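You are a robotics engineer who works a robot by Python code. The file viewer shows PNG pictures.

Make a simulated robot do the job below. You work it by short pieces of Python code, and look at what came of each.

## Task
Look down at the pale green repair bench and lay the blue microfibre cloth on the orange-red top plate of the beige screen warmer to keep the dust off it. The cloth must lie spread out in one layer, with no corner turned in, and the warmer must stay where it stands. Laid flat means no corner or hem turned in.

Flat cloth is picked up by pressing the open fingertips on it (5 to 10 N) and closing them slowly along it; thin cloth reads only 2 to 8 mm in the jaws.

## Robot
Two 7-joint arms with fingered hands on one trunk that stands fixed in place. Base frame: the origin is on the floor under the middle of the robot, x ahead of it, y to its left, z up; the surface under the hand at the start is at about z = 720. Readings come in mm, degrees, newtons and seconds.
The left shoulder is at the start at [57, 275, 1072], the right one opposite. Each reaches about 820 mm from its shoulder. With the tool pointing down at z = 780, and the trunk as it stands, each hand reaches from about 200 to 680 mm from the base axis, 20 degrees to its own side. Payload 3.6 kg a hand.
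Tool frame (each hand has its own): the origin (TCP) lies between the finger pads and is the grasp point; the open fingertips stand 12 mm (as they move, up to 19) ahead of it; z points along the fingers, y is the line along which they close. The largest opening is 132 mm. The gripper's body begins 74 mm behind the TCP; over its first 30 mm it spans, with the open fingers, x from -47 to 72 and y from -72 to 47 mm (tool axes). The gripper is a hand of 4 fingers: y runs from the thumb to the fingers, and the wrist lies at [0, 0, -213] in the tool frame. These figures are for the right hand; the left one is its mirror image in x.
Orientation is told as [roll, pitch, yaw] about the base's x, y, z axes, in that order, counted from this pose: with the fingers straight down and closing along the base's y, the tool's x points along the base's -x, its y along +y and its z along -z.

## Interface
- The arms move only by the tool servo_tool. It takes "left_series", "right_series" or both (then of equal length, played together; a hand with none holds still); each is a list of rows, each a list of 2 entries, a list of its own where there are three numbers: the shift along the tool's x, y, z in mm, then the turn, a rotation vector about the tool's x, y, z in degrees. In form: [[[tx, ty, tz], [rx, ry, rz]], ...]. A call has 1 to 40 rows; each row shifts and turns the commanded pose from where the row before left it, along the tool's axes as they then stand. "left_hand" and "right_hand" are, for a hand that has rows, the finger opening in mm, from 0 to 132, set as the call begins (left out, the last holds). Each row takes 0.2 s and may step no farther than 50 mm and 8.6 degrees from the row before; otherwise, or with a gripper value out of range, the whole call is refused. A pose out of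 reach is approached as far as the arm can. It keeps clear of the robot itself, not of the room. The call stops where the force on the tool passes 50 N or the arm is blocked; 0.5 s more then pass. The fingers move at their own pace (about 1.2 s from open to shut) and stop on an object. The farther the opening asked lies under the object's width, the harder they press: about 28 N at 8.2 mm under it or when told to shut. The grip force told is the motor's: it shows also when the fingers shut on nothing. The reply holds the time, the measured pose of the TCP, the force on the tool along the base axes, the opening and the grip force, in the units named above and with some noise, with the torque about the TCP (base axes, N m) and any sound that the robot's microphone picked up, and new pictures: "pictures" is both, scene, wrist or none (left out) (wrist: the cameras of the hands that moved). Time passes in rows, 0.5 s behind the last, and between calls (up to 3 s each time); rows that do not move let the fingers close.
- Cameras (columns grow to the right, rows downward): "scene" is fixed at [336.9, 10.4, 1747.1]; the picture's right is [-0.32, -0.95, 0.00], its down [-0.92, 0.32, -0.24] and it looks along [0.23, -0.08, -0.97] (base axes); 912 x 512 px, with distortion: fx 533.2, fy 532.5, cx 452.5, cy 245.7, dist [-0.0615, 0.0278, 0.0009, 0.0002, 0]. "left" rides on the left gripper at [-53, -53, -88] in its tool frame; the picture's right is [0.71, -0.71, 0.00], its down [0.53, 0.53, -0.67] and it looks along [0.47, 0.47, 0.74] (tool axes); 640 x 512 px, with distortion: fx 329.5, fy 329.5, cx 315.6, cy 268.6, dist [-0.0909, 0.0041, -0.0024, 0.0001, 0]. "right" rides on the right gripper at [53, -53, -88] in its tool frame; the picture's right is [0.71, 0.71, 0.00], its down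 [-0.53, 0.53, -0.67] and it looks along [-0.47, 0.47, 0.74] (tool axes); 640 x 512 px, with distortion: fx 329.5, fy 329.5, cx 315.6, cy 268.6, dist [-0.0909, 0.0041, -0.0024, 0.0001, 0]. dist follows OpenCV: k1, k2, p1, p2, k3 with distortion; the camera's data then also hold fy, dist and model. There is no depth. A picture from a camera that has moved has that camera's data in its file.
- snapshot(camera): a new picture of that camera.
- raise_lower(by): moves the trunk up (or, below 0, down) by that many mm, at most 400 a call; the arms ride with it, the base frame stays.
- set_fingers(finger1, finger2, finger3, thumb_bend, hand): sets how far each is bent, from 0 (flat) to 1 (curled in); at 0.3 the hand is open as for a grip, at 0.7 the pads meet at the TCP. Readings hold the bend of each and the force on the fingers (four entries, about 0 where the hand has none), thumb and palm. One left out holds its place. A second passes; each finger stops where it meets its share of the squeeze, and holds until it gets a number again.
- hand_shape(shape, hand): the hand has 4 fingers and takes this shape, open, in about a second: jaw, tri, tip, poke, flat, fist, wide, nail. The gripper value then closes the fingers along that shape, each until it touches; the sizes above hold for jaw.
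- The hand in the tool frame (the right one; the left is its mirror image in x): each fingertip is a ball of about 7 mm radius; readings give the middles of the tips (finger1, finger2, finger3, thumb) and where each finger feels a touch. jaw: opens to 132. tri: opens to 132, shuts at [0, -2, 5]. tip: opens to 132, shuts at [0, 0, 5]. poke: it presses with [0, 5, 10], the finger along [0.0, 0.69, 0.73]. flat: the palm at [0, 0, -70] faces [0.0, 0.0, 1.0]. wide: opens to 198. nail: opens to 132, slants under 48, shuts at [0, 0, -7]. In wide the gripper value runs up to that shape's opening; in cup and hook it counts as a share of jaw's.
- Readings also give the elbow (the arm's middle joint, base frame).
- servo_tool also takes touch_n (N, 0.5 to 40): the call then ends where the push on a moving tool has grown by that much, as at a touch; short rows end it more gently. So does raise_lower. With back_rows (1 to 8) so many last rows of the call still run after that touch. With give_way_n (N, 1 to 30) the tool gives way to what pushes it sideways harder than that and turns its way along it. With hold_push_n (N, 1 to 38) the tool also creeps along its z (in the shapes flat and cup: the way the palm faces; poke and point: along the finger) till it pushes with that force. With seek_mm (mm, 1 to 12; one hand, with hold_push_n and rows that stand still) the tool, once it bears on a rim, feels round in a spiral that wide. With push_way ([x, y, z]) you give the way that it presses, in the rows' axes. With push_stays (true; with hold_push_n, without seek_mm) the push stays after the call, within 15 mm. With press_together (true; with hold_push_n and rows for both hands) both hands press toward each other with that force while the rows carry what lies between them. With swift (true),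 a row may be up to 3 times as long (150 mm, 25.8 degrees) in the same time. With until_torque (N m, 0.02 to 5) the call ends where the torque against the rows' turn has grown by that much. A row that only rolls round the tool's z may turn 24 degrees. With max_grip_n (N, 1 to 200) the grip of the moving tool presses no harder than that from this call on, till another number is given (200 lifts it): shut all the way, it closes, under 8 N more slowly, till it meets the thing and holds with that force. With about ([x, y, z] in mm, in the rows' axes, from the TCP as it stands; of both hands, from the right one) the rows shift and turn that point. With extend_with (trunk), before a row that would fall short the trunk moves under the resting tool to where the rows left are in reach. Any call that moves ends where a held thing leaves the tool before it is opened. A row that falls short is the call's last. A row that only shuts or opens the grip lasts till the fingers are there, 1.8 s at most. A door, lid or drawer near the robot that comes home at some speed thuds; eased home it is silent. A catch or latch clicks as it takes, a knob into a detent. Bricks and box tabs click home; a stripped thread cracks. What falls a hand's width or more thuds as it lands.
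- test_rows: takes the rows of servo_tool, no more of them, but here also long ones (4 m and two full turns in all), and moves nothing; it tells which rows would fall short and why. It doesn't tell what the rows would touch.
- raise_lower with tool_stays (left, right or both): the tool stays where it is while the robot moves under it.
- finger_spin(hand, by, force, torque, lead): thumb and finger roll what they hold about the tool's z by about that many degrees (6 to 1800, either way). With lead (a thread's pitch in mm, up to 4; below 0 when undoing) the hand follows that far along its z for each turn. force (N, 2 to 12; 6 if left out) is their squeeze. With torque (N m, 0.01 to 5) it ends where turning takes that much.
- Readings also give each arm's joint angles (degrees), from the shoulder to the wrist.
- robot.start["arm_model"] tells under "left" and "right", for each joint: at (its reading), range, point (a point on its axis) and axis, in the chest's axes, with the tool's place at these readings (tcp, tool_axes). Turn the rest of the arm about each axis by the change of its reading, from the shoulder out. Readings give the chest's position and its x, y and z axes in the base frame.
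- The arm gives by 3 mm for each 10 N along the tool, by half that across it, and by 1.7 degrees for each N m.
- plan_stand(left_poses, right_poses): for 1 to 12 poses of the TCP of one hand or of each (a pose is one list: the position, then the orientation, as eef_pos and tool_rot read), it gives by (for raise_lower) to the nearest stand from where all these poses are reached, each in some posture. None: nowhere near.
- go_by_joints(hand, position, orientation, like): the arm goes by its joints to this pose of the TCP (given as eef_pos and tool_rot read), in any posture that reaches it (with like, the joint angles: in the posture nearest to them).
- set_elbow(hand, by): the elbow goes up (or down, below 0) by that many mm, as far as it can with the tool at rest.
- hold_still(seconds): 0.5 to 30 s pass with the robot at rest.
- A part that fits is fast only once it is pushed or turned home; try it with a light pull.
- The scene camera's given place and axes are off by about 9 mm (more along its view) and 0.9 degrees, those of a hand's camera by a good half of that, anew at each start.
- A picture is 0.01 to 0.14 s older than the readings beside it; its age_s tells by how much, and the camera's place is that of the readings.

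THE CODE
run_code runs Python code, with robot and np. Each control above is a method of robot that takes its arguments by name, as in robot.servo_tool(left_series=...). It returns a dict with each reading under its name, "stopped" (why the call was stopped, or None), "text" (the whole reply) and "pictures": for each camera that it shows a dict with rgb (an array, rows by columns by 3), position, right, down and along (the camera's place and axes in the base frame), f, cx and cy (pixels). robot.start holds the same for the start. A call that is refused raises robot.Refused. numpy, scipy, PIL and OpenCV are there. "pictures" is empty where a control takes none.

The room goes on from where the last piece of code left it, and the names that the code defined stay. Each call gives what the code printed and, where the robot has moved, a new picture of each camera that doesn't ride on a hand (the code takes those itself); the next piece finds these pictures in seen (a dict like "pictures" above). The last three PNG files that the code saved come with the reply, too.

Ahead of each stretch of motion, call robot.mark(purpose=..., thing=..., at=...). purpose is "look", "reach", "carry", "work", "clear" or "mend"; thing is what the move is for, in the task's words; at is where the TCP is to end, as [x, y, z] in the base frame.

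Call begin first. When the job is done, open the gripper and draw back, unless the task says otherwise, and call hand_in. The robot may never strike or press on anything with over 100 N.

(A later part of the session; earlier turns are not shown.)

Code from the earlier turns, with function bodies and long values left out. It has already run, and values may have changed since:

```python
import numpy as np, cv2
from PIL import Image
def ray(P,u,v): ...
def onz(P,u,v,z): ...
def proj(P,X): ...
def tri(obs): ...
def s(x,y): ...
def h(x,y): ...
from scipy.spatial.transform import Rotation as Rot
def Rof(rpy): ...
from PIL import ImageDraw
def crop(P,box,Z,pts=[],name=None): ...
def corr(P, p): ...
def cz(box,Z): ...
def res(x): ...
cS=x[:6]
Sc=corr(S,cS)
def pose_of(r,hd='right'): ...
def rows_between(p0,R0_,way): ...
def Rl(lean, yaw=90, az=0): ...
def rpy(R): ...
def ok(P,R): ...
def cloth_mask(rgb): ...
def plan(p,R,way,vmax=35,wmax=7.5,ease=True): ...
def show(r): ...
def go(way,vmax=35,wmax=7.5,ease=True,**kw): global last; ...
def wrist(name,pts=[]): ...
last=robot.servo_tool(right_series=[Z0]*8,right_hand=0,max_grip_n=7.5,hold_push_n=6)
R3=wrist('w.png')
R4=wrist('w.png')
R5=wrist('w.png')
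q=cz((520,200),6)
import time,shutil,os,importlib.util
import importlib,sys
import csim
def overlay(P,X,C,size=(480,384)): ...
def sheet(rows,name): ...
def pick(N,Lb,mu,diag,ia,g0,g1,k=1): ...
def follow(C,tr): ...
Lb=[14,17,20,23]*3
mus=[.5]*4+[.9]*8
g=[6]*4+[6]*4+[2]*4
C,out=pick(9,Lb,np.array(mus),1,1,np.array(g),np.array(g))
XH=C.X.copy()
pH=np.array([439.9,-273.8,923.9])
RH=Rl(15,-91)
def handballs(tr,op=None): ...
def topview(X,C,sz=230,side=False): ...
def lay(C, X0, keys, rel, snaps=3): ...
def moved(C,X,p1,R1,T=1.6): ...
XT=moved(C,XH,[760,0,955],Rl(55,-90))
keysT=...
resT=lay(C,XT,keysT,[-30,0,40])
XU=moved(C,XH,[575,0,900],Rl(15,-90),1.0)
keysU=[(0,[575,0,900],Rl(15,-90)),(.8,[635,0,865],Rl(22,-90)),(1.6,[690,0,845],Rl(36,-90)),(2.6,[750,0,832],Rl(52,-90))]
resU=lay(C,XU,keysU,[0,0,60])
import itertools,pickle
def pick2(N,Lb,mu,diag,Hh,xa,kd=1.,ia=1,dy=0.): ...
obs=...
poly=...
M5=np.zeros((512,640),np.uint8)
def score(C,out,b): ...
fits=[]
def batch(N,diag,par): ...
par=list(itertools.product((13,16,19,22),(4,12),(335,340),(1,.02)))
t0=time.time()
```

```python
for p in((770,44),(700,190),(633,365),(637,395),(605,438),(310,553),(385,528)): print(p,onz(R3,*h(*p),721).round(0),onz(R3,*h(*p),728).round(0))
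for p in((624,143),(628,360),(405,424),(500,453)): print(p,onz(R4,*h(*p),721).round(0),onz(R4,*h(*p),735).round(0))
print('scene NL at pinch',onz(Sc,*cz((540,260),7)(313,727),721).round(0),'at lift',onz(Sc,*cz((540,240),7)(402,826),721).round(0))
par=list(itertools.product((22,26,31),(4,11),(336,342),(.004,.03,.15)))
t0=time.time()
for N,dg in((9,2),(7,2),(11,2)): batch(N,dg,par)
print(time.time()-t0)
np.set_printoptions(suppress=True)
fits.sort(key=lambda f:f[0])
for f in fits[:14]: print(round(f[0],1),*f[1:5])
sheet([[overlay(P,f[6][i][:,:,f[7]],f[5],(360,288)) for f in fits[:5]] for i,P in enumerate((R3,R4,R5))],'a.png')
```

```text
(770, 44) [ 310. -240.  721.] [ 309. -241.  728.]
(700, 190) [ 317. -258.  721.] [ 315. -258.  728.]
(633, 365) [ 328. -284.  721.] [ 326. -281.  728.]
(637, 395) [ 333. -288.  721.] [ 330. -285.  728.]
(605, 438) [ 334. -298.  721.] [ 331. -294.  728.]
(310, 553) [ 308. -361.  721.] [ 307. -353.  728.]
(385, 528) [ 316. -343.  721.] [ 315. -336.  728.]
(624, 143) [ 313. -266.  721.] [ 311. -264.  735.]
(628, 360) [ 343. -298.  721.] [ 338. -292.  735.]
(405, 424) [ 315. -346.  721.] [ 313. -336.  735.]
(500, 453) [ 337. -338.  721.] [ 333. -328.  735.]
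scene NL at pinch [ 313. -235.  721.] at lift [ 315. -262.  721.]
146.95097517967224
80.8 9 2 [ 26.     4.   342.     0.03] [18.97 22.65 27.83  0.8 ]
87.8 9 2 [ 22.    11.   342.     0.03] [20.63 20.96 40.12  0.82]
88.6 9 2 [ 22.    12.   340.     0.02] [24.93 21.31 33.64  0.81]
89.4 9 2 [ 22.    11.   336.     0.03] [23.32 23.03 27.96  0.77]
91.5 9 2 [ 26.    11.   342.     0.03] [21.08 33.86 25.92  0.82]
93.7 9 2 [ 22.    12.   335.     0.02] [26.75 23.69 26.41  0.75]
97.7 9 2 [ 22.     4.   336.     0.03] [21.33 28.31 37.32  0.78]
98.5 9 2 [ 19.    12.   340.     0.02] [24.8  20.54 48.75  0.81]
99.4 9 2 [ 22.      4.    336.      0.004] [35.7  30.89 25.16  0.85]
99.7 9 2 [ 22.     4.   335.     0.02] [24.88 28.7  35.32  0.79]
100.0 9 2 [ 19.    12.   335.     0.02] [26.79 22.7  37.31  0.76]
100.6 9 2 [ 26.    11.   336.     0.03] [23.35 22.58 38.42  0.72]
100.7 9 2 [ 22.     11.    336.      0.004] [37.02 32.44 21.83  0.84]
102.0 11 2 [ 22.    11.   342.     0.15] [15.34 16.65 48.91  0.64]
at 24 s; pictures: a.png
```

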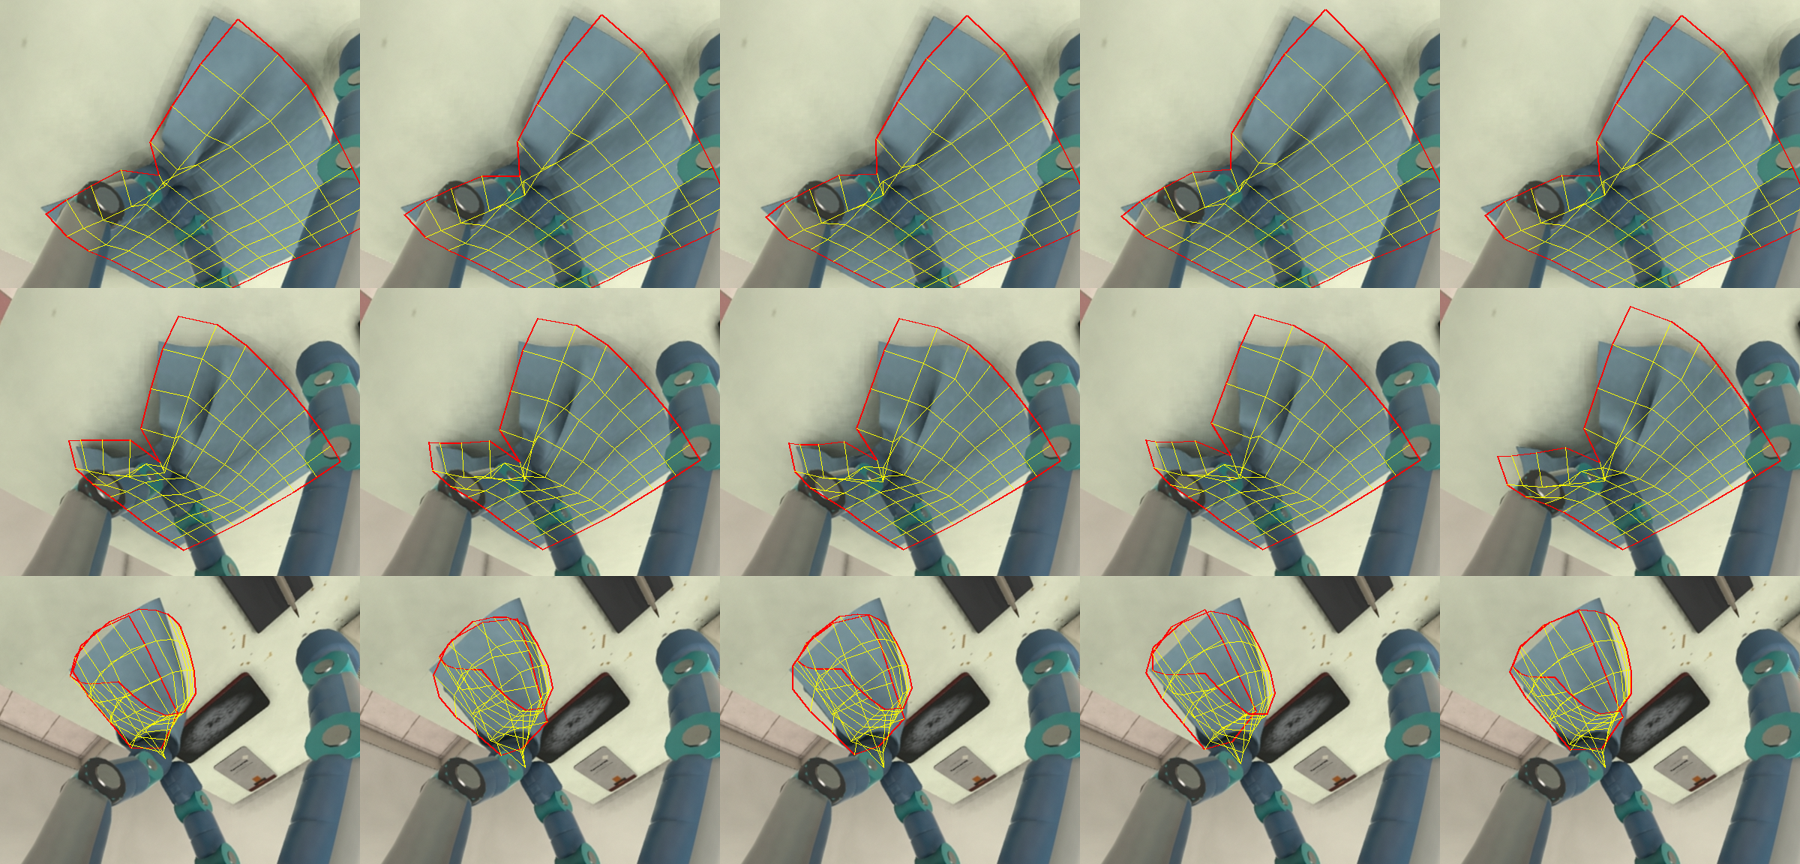

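```python
par=np.array([(19,11,342,.03,.8),(22,11,342,.03,.5),(22,11,342,.03,1.),(22,4,336,.03,.8),(26,4,342,.03,.5),(26,4,342,.03,1.),(26,11,336,.03,.8),(19,4,340,.15,.8),(22,4,340,.15,.8),(22,11,340,.15,.8),(19,4,340,1,.8),(22,4,340,1,.8)],float)
C,out=pick2(9,par[:,0],par[:,4],2,par[:,1],par[:,2],par[:,3]); XH=C.X.copy(); C.ksp=C.ks.copy()
def lay(C,X0,keys,rel,snaps=3):
    ts=[k[0] for k in keys]; tr=csim.traj(ts,[k[1] for k in keys],[k[2] for k in keys]); C.ks=C.ksp
    C.copy_from(X0); fo=follow(C,tr); hb=handballs(tr); res=[]; T=ts[-1]+.3
    for i in range(snaps):
        o=i*T/snaps; C.run(T/snaps,lambda t:fo(t+o),lambda t:hb(t+o),box=True); res.append(C.X.copy())
    if rel is not None:
        tr2=csim.traj([0,.4,1.2],[keys[-1][1],keys[-1][1],np.array(keys[-1][1])+rel],[keys[-1][2]]*3); hb2=handballs(tr2,lambda t:min(t*100,30))
        for i,a in enumerate((.003,.02,.1)):
            C.ks=C.ksp+(C.ks0-C.ksp)*a; C.run(.1,None,lambda t:hb2(t+.1*i),box=True)
        C.ks=C.ks0; C.run(1.2,None,lambda t:hb2(t+.3),box=True); res.append(C.X.copy()); C.ks=C.ksp
    return res
def showres(X0,res,name): sheet([[topview(X[:,:,b],C,150,True) for b in range(C.B)] for X in [X0]+res[:2]]+[[topview(X[:,:,b],C,150) for b in range(C.B)] for X in res],name)
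t0=time.time()
XT=moved(C,XH,[750,0,960],Rl(50,-90))
keysT=[(0,[750,0,960],Rl(50,-90)),(.8,[745,0,900],Rl(48,-90)),(1.6,[705,0,860],Rl(36,-90)),(2.4,[665,0,828],Rl(22,-90)),(3,[645,0,812],Rl(16,-90))]
resT=lay(C,XT,keysT,[-30,0,40]); showres(XT,resT,'a.png')
XU=moved(C,XH,[575,0,900],Rl(15,-90),.8)
resU=lay(C,XU,keysU,[0,0,60]); showres(XU,resU,'b.png'); print(time.time()-t0)
```

```text
135.816579580307
at 24 s; pictures: a.png, b.png
```

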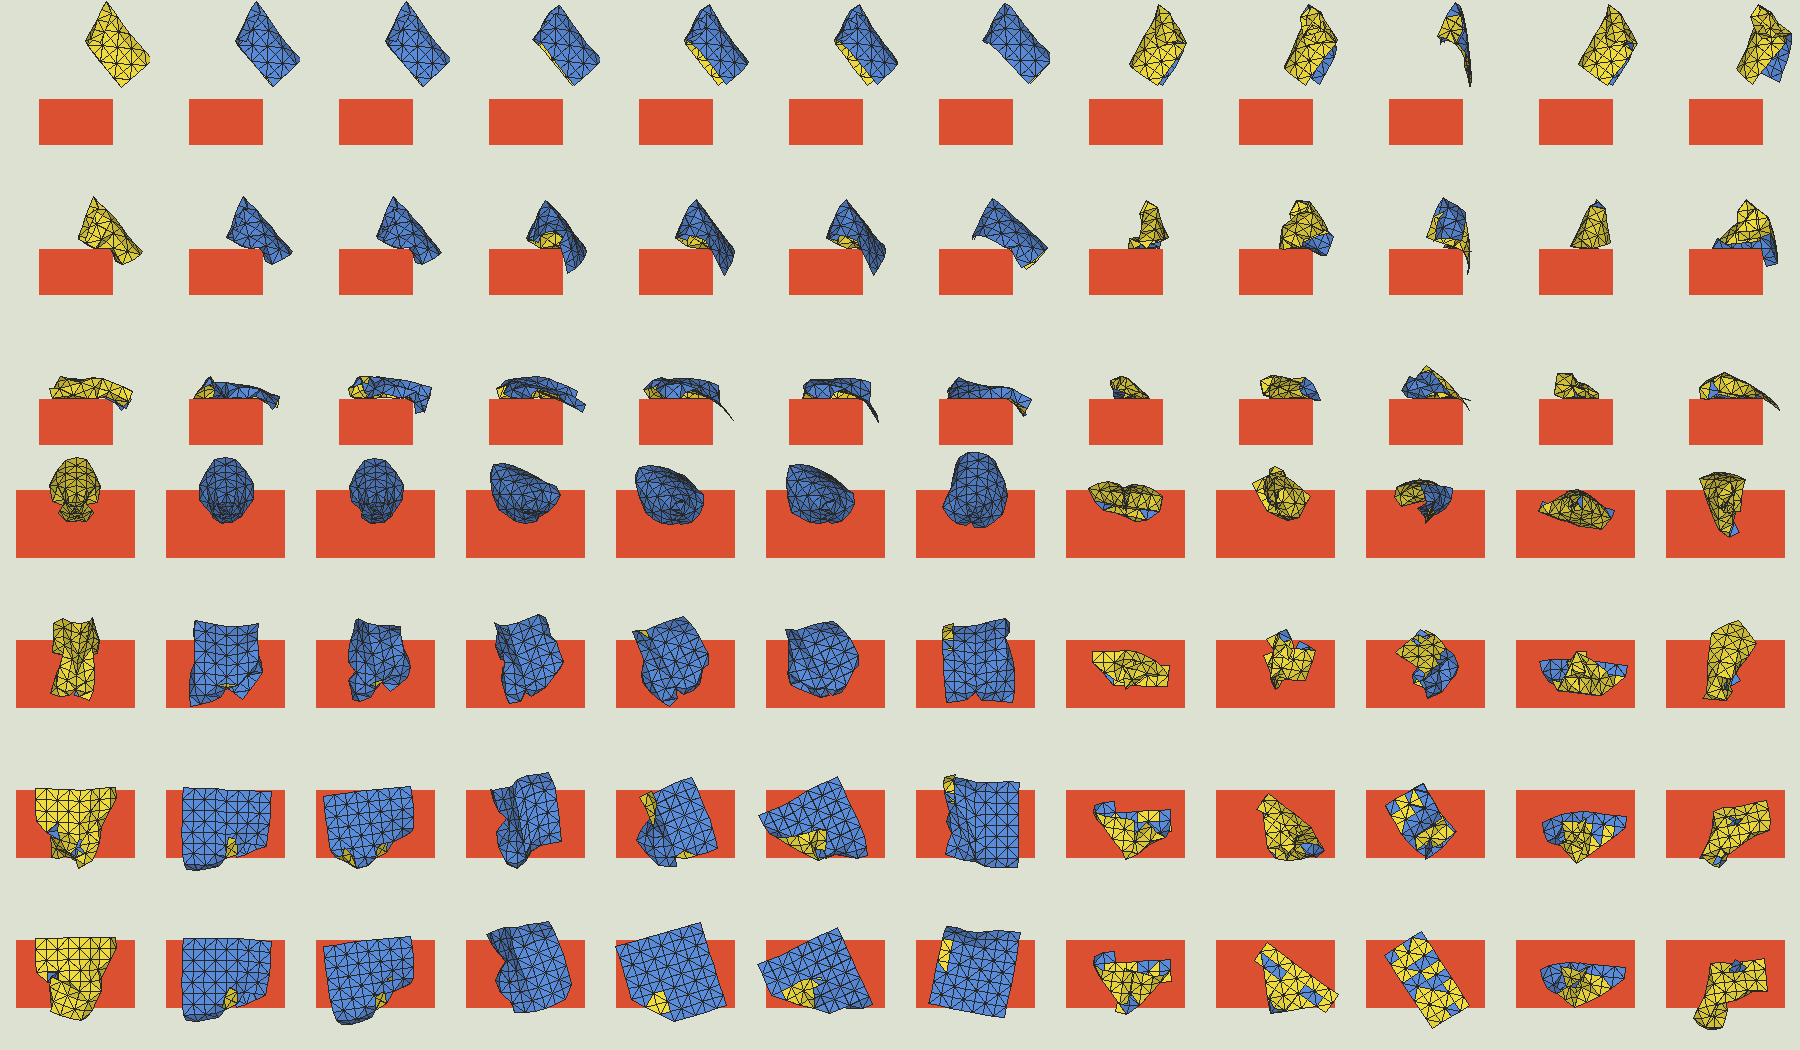

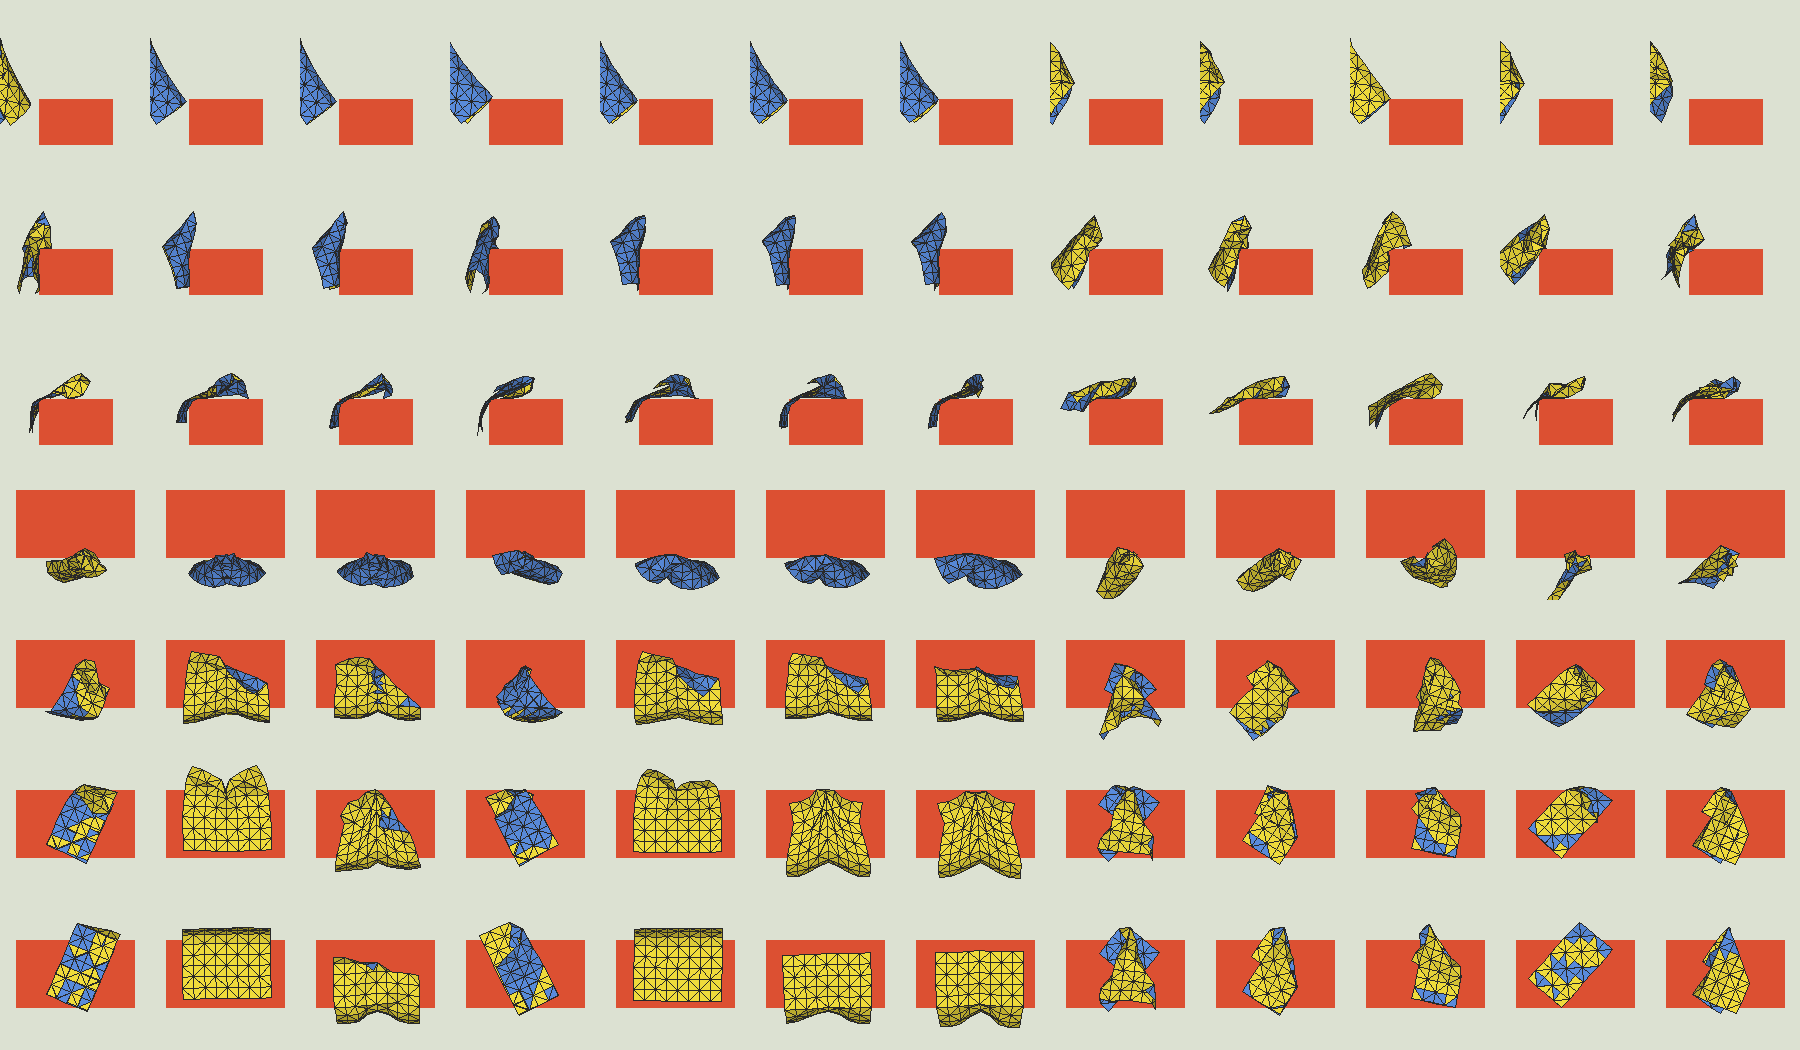

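```python
p5,Q5=pose_of(last)
def toolpt(P,uv,xt,p=p5,Q=Q5):
    o,d=ray(P,*uv); o=Q.T@(o-p); d=Q.T@d; return (o+d*(xt-o[0])/d[0]).round(1)
print('thumb pins',[toolpt(R5,h(*uv),8) for uv in((601,501),(487,535))],'outer',toolpt(R5,h(365,570),0),'base',toolpt(R5,h(300,930),8))
print('finger2 pins',[toolpt(R5,h(*uv),7) for uv in((744,598),(819,750))])
def chk(way): return robot.test_rows(right_series=rows_between(p5,Q5,way))['text'].split('\n')[0]
for P in ([690,0,845],[720,0,840],[750,0,835],[770,0,835],[790,0,835]):
    o=[]
    for az in (0,15,30):
        for ln in range(20,85,3):
            if chk([([580,0,920],Rl(20,-90)),(P,Rl(ln,-90,az))]).startswith('every'): o.append(ln);break
        else: o.append(None)
    print(P,o)
for ln in (35,40,45,50): print(ln,chk([([580,0,920],Rl(20,-90)),([765,0,835],Rl(ln,-90))]))
```

```text
thumb pins [array([  8. , -18.7, -17.2]), array([  8. , -33.8, -35.9])] outer [  0.  -41.6 -40.9] base [  8.  -39.7 -74.5]
finger2 pins [array([  7. ,  14. , -12.7]), array([  7. ,  27.9, -34.8])]
[690, 0, 845] [26, 26, 26]
[720, 0, 840] [38, 35, 35]
[750, 0, 835] [50, 44, 44]
[770, 0, 835] [65, 53, 53]
[790, 0, 835] [None, 68, 71]
35 right hand would fall short: row 2 (row 2: the arm is stretched; short by 70.0 mm and 5.0 degrees; no clear posture reaches the last pose from here; with extend_with the robot looks for a place from which the rows are in reach)
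40 right hand would fall short: row 2 (row 2: the arm would meet the robot's body; short by 55.0 mm and 5.0 degrees; no clear posture reaches the last pose from here; with extend_with the robot looks for a place from which the rows are in reach)
45 right hand would fall short: row 2 (row 2: the arm is stretched; short by 39.0 mm and 5.0 degrees; the last pose is in reach with the trunk moved by -150.0 mm; with extend_with the robot looks for a place from which the rows are in reach)
50 right hand would fall short: row 2 (row 2: the arm would meet the robot's body; short by 23.0 mm and 3.0 degrees; the last pose is in reach with the trunk moved by -50.0 mm; with extend_with the robot looks for a place from which the rows are in reach)
at 28 s; pictures: scene
```

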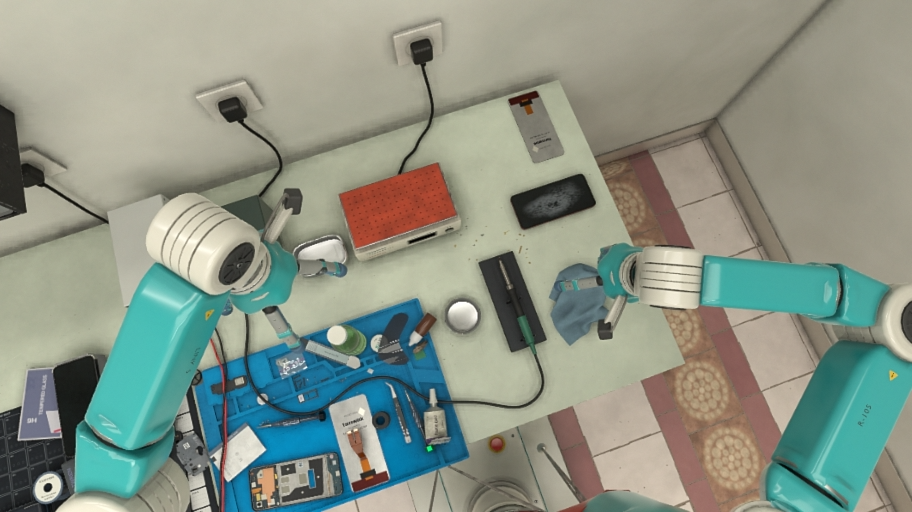

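```python
R6=wrist('w.png')
r=robot.snapshot(camera='scene'); S6=r['pictures']['scene']; print(r['text'])
crop(S6,(500,220,660,380),7,[],'b.png')
```

```text
taken
at 28 s; pictures: w.png, b.png
```

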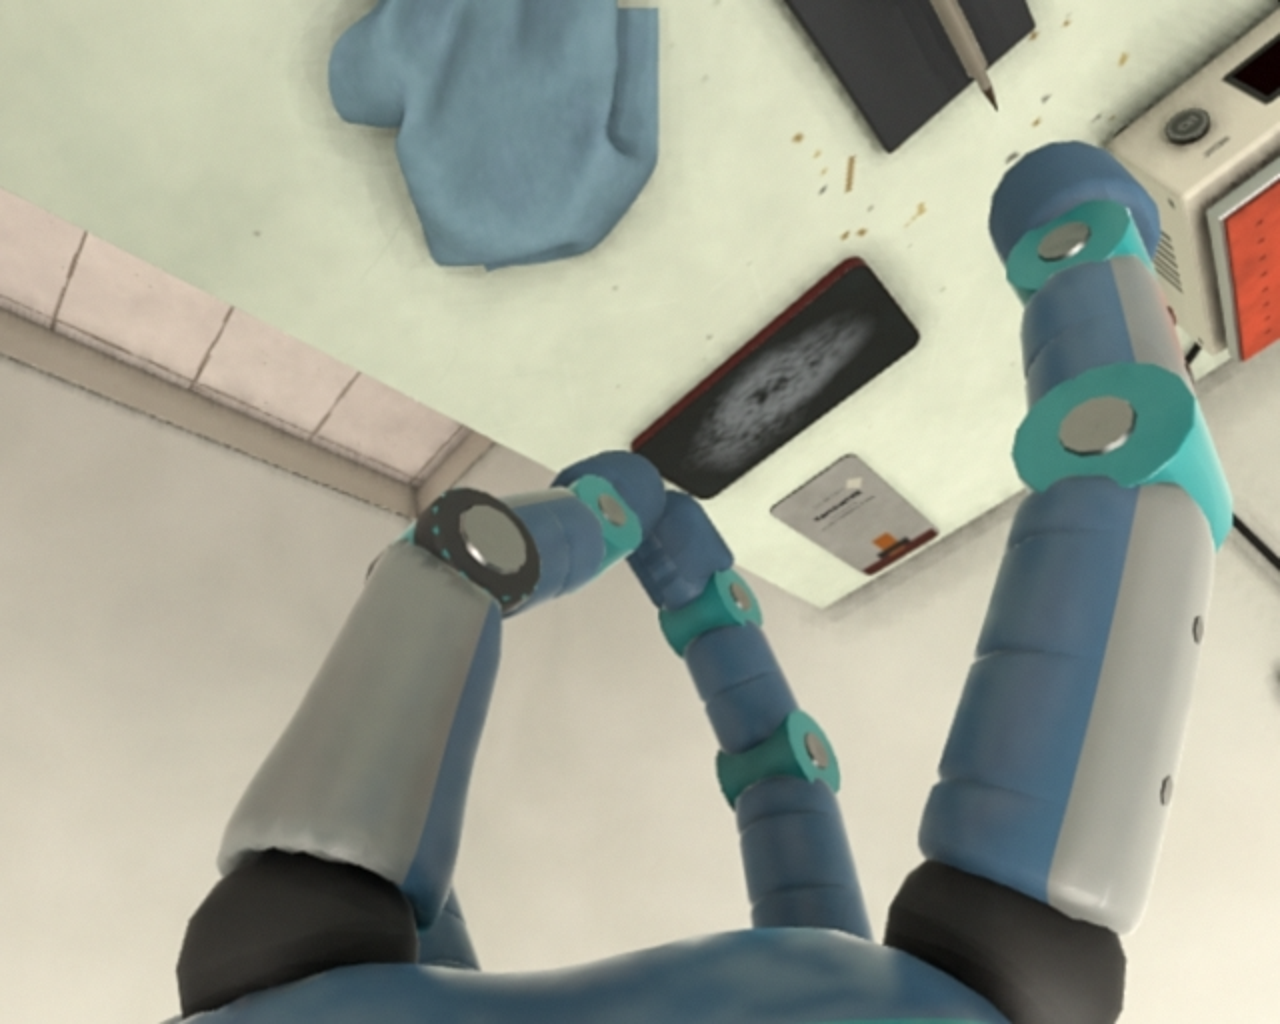

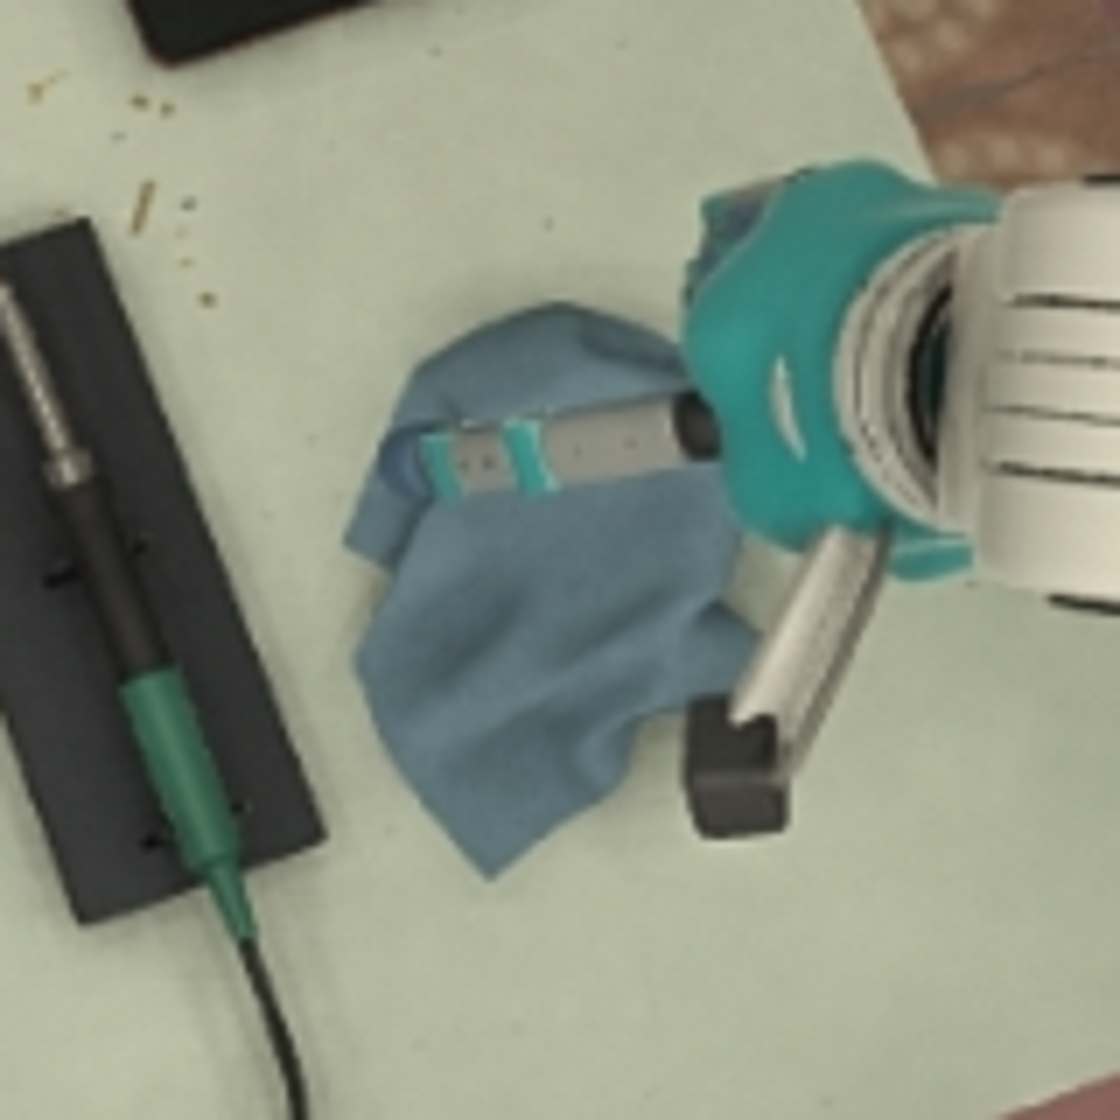

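```python
src=open('csim.py').read()
src=src.replace("import numpy as np, scipy.sparse as sp","import numpy as np, scipy.sparse as sp\nfrom scipy.spatial import cKDTree")
src=src.replace("            F+=m(s.St,C)","""            if getattr(s,'selfc',False):
                nP=len(P); Pf=P.transpose(2,0,1).reshape(-1,3)
                if it%25==0:
                    if not hasattr(s,'far'):
                        r_=s.S@s.rest; s.far=np.linalg.norm(r_[:,None]-r_[None],axis=2)>s.h*1.7; s.off=np.repeat(np.arange(B)*2000.,nP)[:,None]*np.array([1,0,0])
                    pr=cKDTree(Pf+s.off).query_pairs(11.,output_type='ndarray'); pr=pr[s.far[pr[:,0]%nP,pr[:,1]%nP]]
                if len(pr):
                    Vf=PV.transpose(2,0,1).reshape(-1,3); dv=Pf[pr[:,0]]-Pf[pr[:,1]]; dd=np.sqrt((dv*dv).sum(1))+1e-9; pe=np.maximum(s.h*.42-dd,0)
                    ff=dv*(pe*2e4/dd)[:,None]-(Vf[pr[:,0]]-Vf[pr[:,1]])*(np.minimum(pe,1)*25)[:,None]
                    G=np.stack([np.bincount(pr[:,0],ff[:,k],nP*B)-np.bincount(pr[:,1],ff[:,k],nP*B) for k in range(3)],1)
                    C+=G.reshape(B,nP,3).transpose(1,2,0)
            F+=m(s.St,C)""")
src=src.replace("ix,tg,kp=pn; F[ix]+=kp*(tg-X[ix])-100*V[ix]","""ix,tg,kp=pn
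                if ix.ndim==1: F[ix]+=kp*(tg-X[ix])-100*V[ix]
                else: F+=m(ix.T,kp*(tg-m(ix,X))-100*m(ix,V))""")
src=src.replace("s.V=np.zeros((nv,3,B));","s.V=np.zeros((nv,3,B)); s.selfc=True;")
open('csim.py','w').write(src); importlib.reload(csim)
par=np.array([(L_,11,340,kd,.8) for kd in(.03,.1,1) for L_ in(15,18,22,26)],float)
t0=time.time()
C,out=pick2(9,par[:,0],par[:,4],2,par[:,1],par[:,2],par[:,3]); XH=C.X.copy(); C.ksp=C.ks.copy()
for b in range(12): print(par[b],np.round(score(C,out,b),2))
for a in (.003,.02,.1): C.ks=C.ksp+(C.ks0-C.ksp)*a; C.run(.03)
C.ks=C.ks0; C.run(1.3,damp=2); XD=C.X.copy(); print(time.time()-t0)
sheet([[overlay(R5,XH[:,:,4*r+b],C,(360,288)) for b in range(4)] for r in range(3)],'a.png')
S6c=corr(S6,cS)
def ovS(X):
    box=(520,230,650,360); im=crop(S6,box,3); d=ImageDraw.Draw(im); uv=(proj(S6c,X)+.5-np.array(box[:2]))*3
    for i in range(C.N):
        for line in (C.I[i,:],C.I[:,i]): d.line([tuple(p) for p in uv[line]],fill=(255,0,0) if i in(0,C.N-1) else (255,255,0),width=2 if i in(0,C.N-1) else 1)
    return im
sheet([[ovS(XD[:,:,4*r+b]) for b in range(4)] for r in range(3)],'b.png')
q=cz((500,220),7)
for n,p in dict(NL=(490,880),ruck1=(620,790),ruck2=(640,715),Lmid=(355,660),FL=(345,545),far=(560,300),lobe=(760,630)).items(): print(n,onz(S6c,*q(*p),723).round(0))
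print('FL wrist',onz(R6,*h(658,8),722).round(0))
```

```text
Traceback (most recent call last):
  File "code26", line 20, in <module>
    open('csim.py','w').write(src); importlib.reload(csim)
                                    ~~~~~~~~~~~~~~~~^^^^^^
ImportError: module csim not in sys.modules
at 28 s; pictures: none, as the robot has not moved
```

```python
import types
def loadsim():
    m_=types.ModuleType('csim'); exec(open('csim.py').read(),m_.__dict__); return m_
csim=loadsim()
par=np.array([(L_,11,340,kd,.8) for kd in(.03,.1,1) for L_ in(15,18,22,26)],float)
t0=time.time()
C,out=pick2(9,par[:,0],par[:,4],2,par[:,1],par[:,2],par[:,3]); XH=C.X.copy(); C.ksp=C.ks.copy()
for b_ in range(12): print(par[b_],np.round(score(C,out,b_),2))
for a_ in (.003,.02,.1): C.ks=C.ksp+(C.ks0-C.ksp)*a_; C.run(.03)
C.ks=C.ks0; C.run(1.3,damp=2); XD=C.X.copy(); print(time.time()-t0)
sheet([[overlay(R5,XH[:,:,4*r+b],C,(360,288)) for b in range(4)] for r in range(3)],'a.png')
S6c=corr(S6,cS)
def ovS(X):
    box=(520,230,650,360); im=crop(S6,box,3); d=ImageDraw.Draw(im); uv=(proj(S6c,X)+.5-np.array(box[:2]))*3
    for i in range(C.N):
        for line in (C.I[i,:],C.I[:,i]): d.line([tuple(p) for p in uv[line]],fill=(255,0,0) if i in(0,C.N-1) else (255,255,0),width=2 if i in(0,C.N-1) else 1)
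    return im
sheet([[ovS(XD[:,:,4*r+b]) for b in range(4)] for r in range(3)],'b.png')
q=cz((500,220),7)
for n,p in dict(NL=(490,880),ruck1=(620,790),ruck2=(640,715),Lmid=(355,660),FL=(345,545),far=(560,300),lobe=(760,630)).items(): print(n,onz(S6c,*q(*p),723).round(0))
print('FL wrist',onz(R6,*h(658,8),722).round(0))
```

```text
[ 15.    11.   340.     0.03   0.8 ] [ 22.78  24.18 108.75   0.71]
[ 18.    11.   340.     0.03   0.8 ] [ 22.93  21.32 121.51   0.6 ]
[ 22.    11.   340.     0.03   0.8 ] [23.21 21.59 60.54  0.62]
[ 26.    11.   340.     0.03   0.8 ] [23.48 33.8  58.39  0.71]
[ 15.   11.  340.    0.1   0.8] [ 18.89  23.2  115.18   0.72]
[ 18.   11.  340.    0.1   0.8] [ 19.54  19.45 127.91   0.56]
[ 22.   11.  340.    0.1   0.8] [18.92 25.97 93.8   0.55]
[ 26.   11.  340.    0.1   0.8] [19.36 39.94 39.98  0.62]
[ 15.   11.  340.    1.    0.8] [ 23.01  17.66 120.74   0.69]
[ 18.   11.  340.    1.    0.8] [ 21.28  40.34 131.82   0.54]
[ 22.   11.  340.    1.    0.8] [ 17.8   41.25 124.9    0.4 ]
[ 26.   11.  340.    1.    0.8] [ 20.51  42.82 105.56   0.39]
46.06618309020996
NL [ 354. -222.  723.]
ruck1 [ 364. -264.  723.]
ruck2 [ 381. -277.  723.]
Lmid [ 421. -209.  723.]
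FL [ 451. -219.  723.]
far [ 496. -301.  723.]
lobe [ 391. -317.  723.]
FL wrist [ 450. -223.  722.]
at 28 s; pictures: a.png, b.png
```

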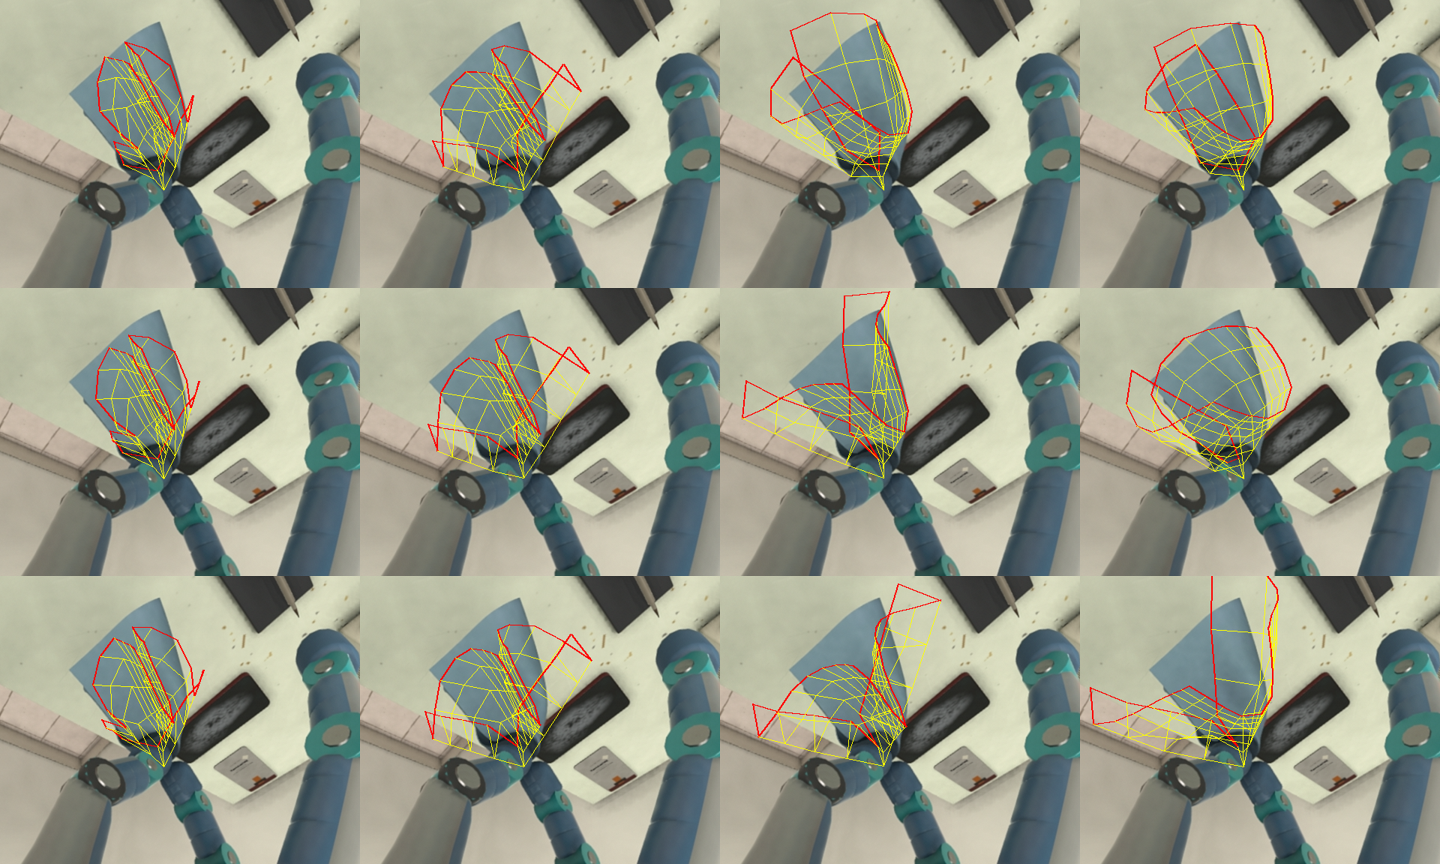

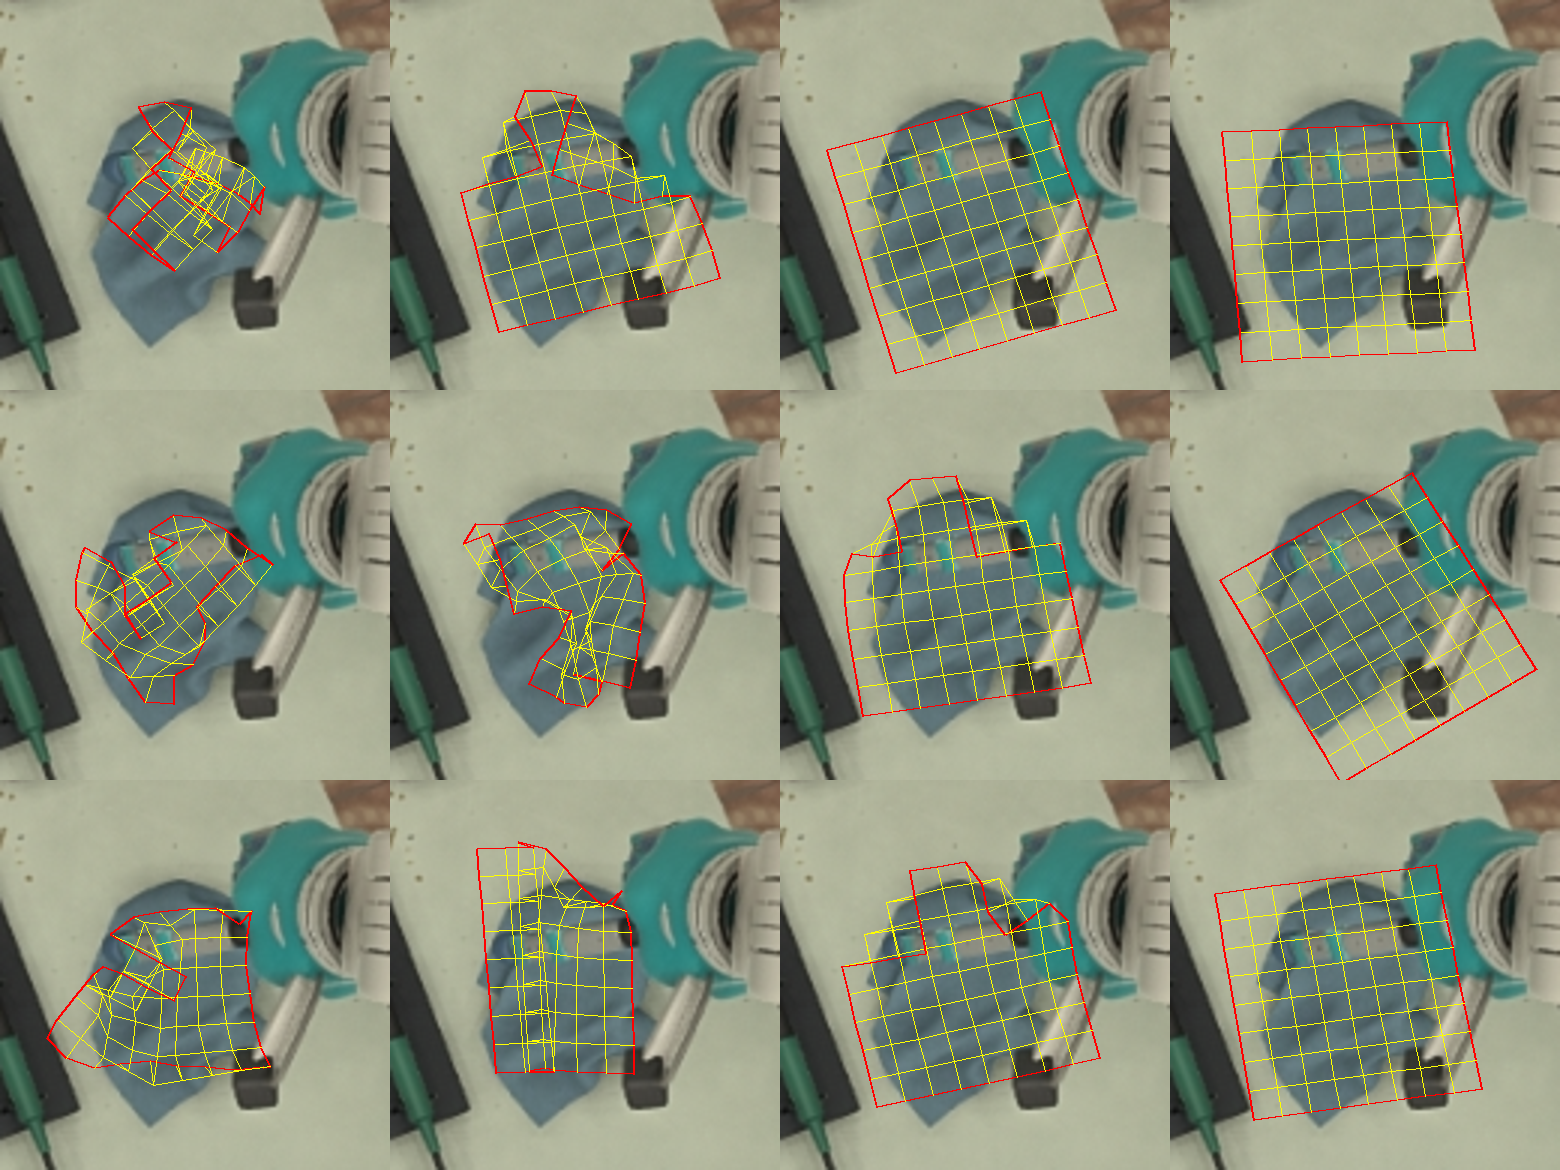

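```python
def wts(C,pts):
    Wm=np.zeros((len(pts),C.N**2))
    for k,(u,v) in enumerate(pts):
        a=u/C.h;b=(v+73.5)/C.h;i=min(int(a),C.N-2);j=min(int(b),C.N-2);a-=i;b-=j
        Wm[k,[C.I[i,j],C.I[i+1,j],C.I[i,j+1],C.I[i+1,j+1]]]=[(1-a)*(1-b),a*(1-b),(1-a)*b,a*b]
    return Wm
def pick3(N,par,diag,A,Bp,lean=10):
    # cloth laid so that the pinch line A->Bp runs along +x; hand at yaw -90
    C=csim.Cloth(N,par[:,0],par[:,2],diag); B=C.B; A=np.array(A,float);Bp=np.array(Bp,float); M=np.linalg.norm(Bp-A); e=(Bp-A)/M
    ks=np.ones((len(C.E),B))*1.5e6; ks[C.l0[:,0]>C.h*1.2]*=par[:,1]; C.ks=C.ks0=C.ksp=ks
    Rm=np.array([[e[0],e[1],0],[-e[1],e[0],0],[0,0,1]]); mid=np.r_[(A+Bp)/2,0]
    pp=np.array([400.,-300,735.]); C.X[:]=((C.rest-mid)@Rm.T+[400,-300,721])[:,:,None]
    ms=np.array([0,14,M/2,M-14,M]); C.ix=wts(C,[A+e*t for t in ms])
    x0=np.array([[400+t-M/2,-300,721] for t in ms]); x1=np.array([[400+u,-300,721+w] for u,w in((-8,0),(-2,11),(0,11+M/2-15),(2,11),(8,0))])
    def pins(t):
        a=min(t/.5,1); tg=x0+(x1-x0)*a; tg[:,2]=721+(x1[:,2]-721)*a**.5
        return C.ix,tg[:,:,None],1.5e6
    C.run(.6,pins); Rp=Rl(0,-90); C.loc=((x1-pp)@Rp)[:,:,None]
    C.run(2.6,follow(C,csim.traj([0,1.8],[pp,[440,-300,960]],[Rp,Rl(lean,-90)])))
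    return C
def views(X,C,c,sz=150):
    Xs=X-np.array(c)+[700,0,950]
    return topview(Xs,C,sz),topview(Xs,C,sz,True)
par=np.array([(L_,kd,mu) for kd,mu in((.03,.5),(.1,1.),(1,.8)) for L_ in(14,17,20,23)],float)
t0=time.time()
Cc=pick3(9,par,0,(4,69.5),(44,29.5)); Xc=Cc.X.copy()
Cd=pick3(9,par,1,(4,69.5),(44,29.5)); Xd=Cd.X.copy()
Ce=pick3(9,par,2,(2,0),(57,0)); Xe=Ce.X.copy(); print(time.time()-t0)
rows=[]
for C_,X_ in((Cc,Xc),(Cd,Xd),(Ce,Xe)):
    v=[views(X_[:,:,b],C_,[440,-300,960]) for b in range(12)]; rows+=[[a[0] for a in v],[a[1] for a in v]]
sheet(rows,'a.png')
```

```text
74.337149143219
at 28 s; pictures: a.png
```

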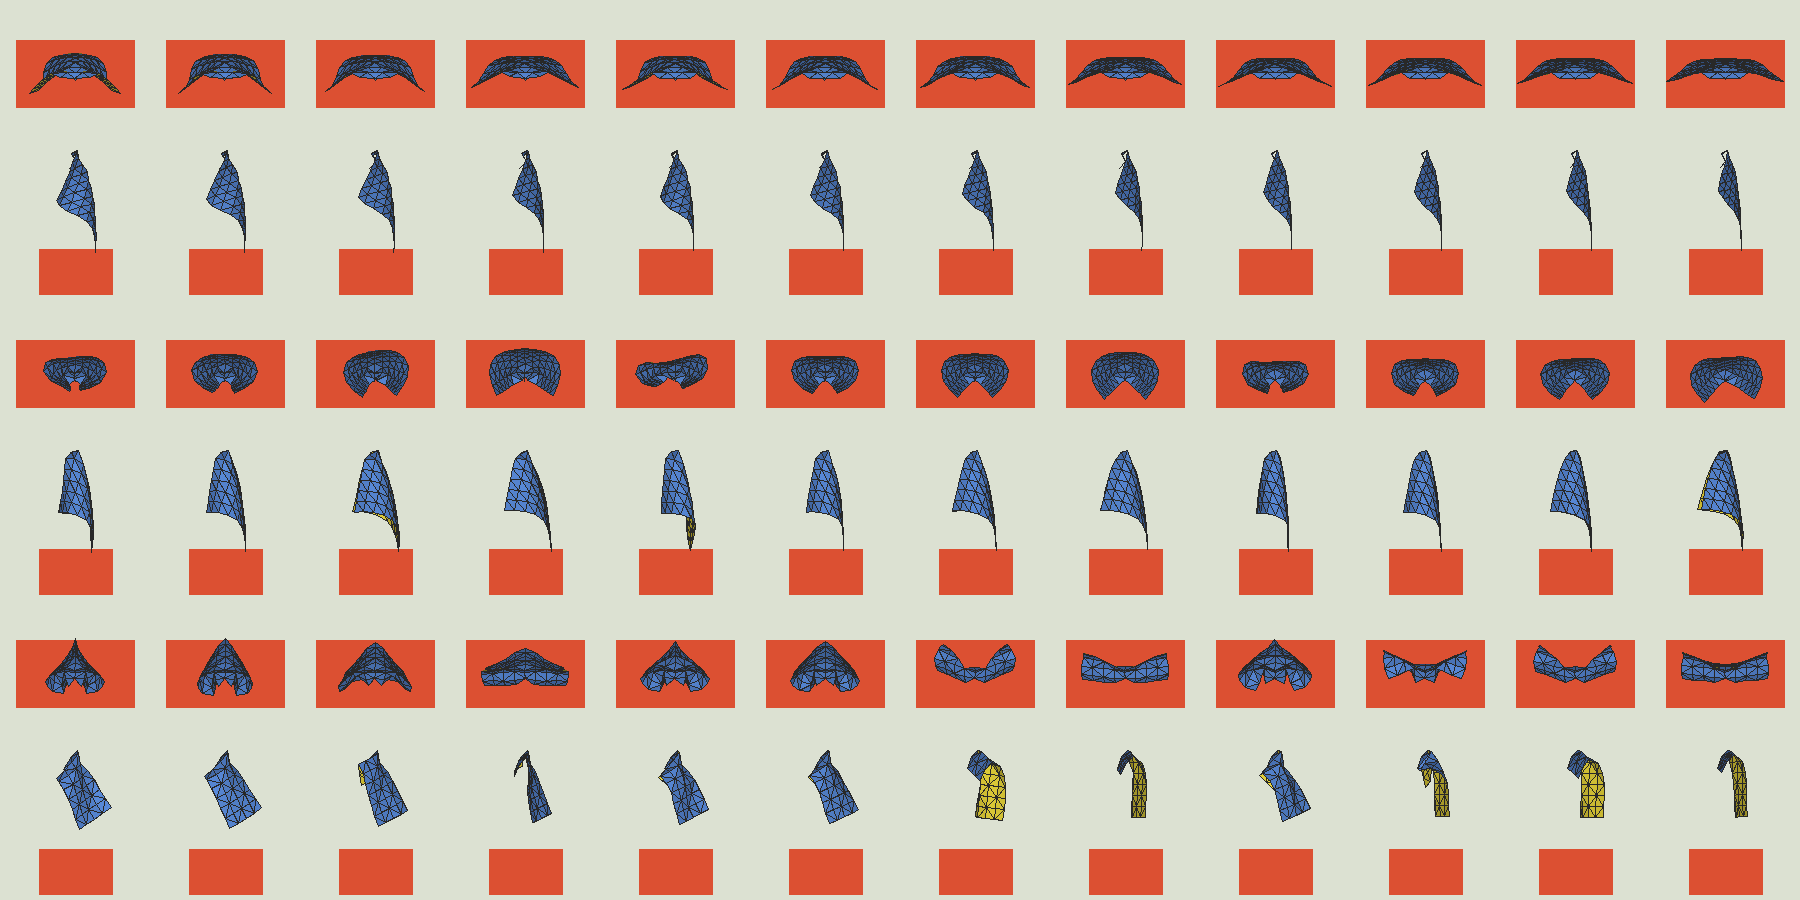

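```python
def Rd(lean,d,az=None):
    # pinch axis (thumb -> finger2) toward azimuth d
    return Rl(lean,d-90,d if az is None else az)
def handballs(tr,op=None):
    def f(t):
        p,R=csim.at(tr,t); o=0 if op is None else op(t)/2
        L=[(0,16+o*.8,-14),(0,-17-o*.8,-15),(0,29+o*.6,-35),(0,-32-o*.6,-36),(75,0,4.5),(-75,0,4.5)]
        return [((p+R@np.array(l))[None,:,None],10.) for l in L]
    return f
def place(C,X,p1,R1,d,T=1.4):
    Rz=Rot.from_euler('z',d,degrees=True).as_matrix(); C.ks=C.ksp
    C.copy_from(np.einsum('ij,njb->nib',Rz,X-np.array([440,-300,960])[None,:,None])+np.array(p1)[None,:,None])
    tr=csim.traj([0,T-.6],[p1,p1],[Rz@Rl(10,-90),R1]); C.run(T,follow(C,tr),handballs(tr),box=True); return C.X.copy()
def showres(C,res,name): sheet([[topview(X[:,:,b],C,150,True) for b in range(C.B)] for X in res[:2]]+[[topview(X[:,:,b],C,150) for b in range(C.B)] for X in res],name)
dg=lambda r,z:[701+r*.7071,-1+r*.7071,z]
kT=[(0,dg(75,975),Rd(45,45)),(.8,dg(65,925),Rd(42,45)),(1.6,dg(10,870),Rd(30,45)),(2.4,dg(-45,830),Rd(18,45)),(3,dg(-75,812),Rd(10,45))]
t0=time.time()
for C_,X_,nm in((Cc,Xc,'a.png'),(Cd,Xd,'b.png')):
    X0_=place(C_,X_,kT[0][1],kT[0][2],45); showres(C_,lay(C_,X0_,kT,[-20,-20,50]),nm)
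print(time.time()-t0)
```

```text
173.91567492485046
at 28 s; pictures: a.png, b.png
```

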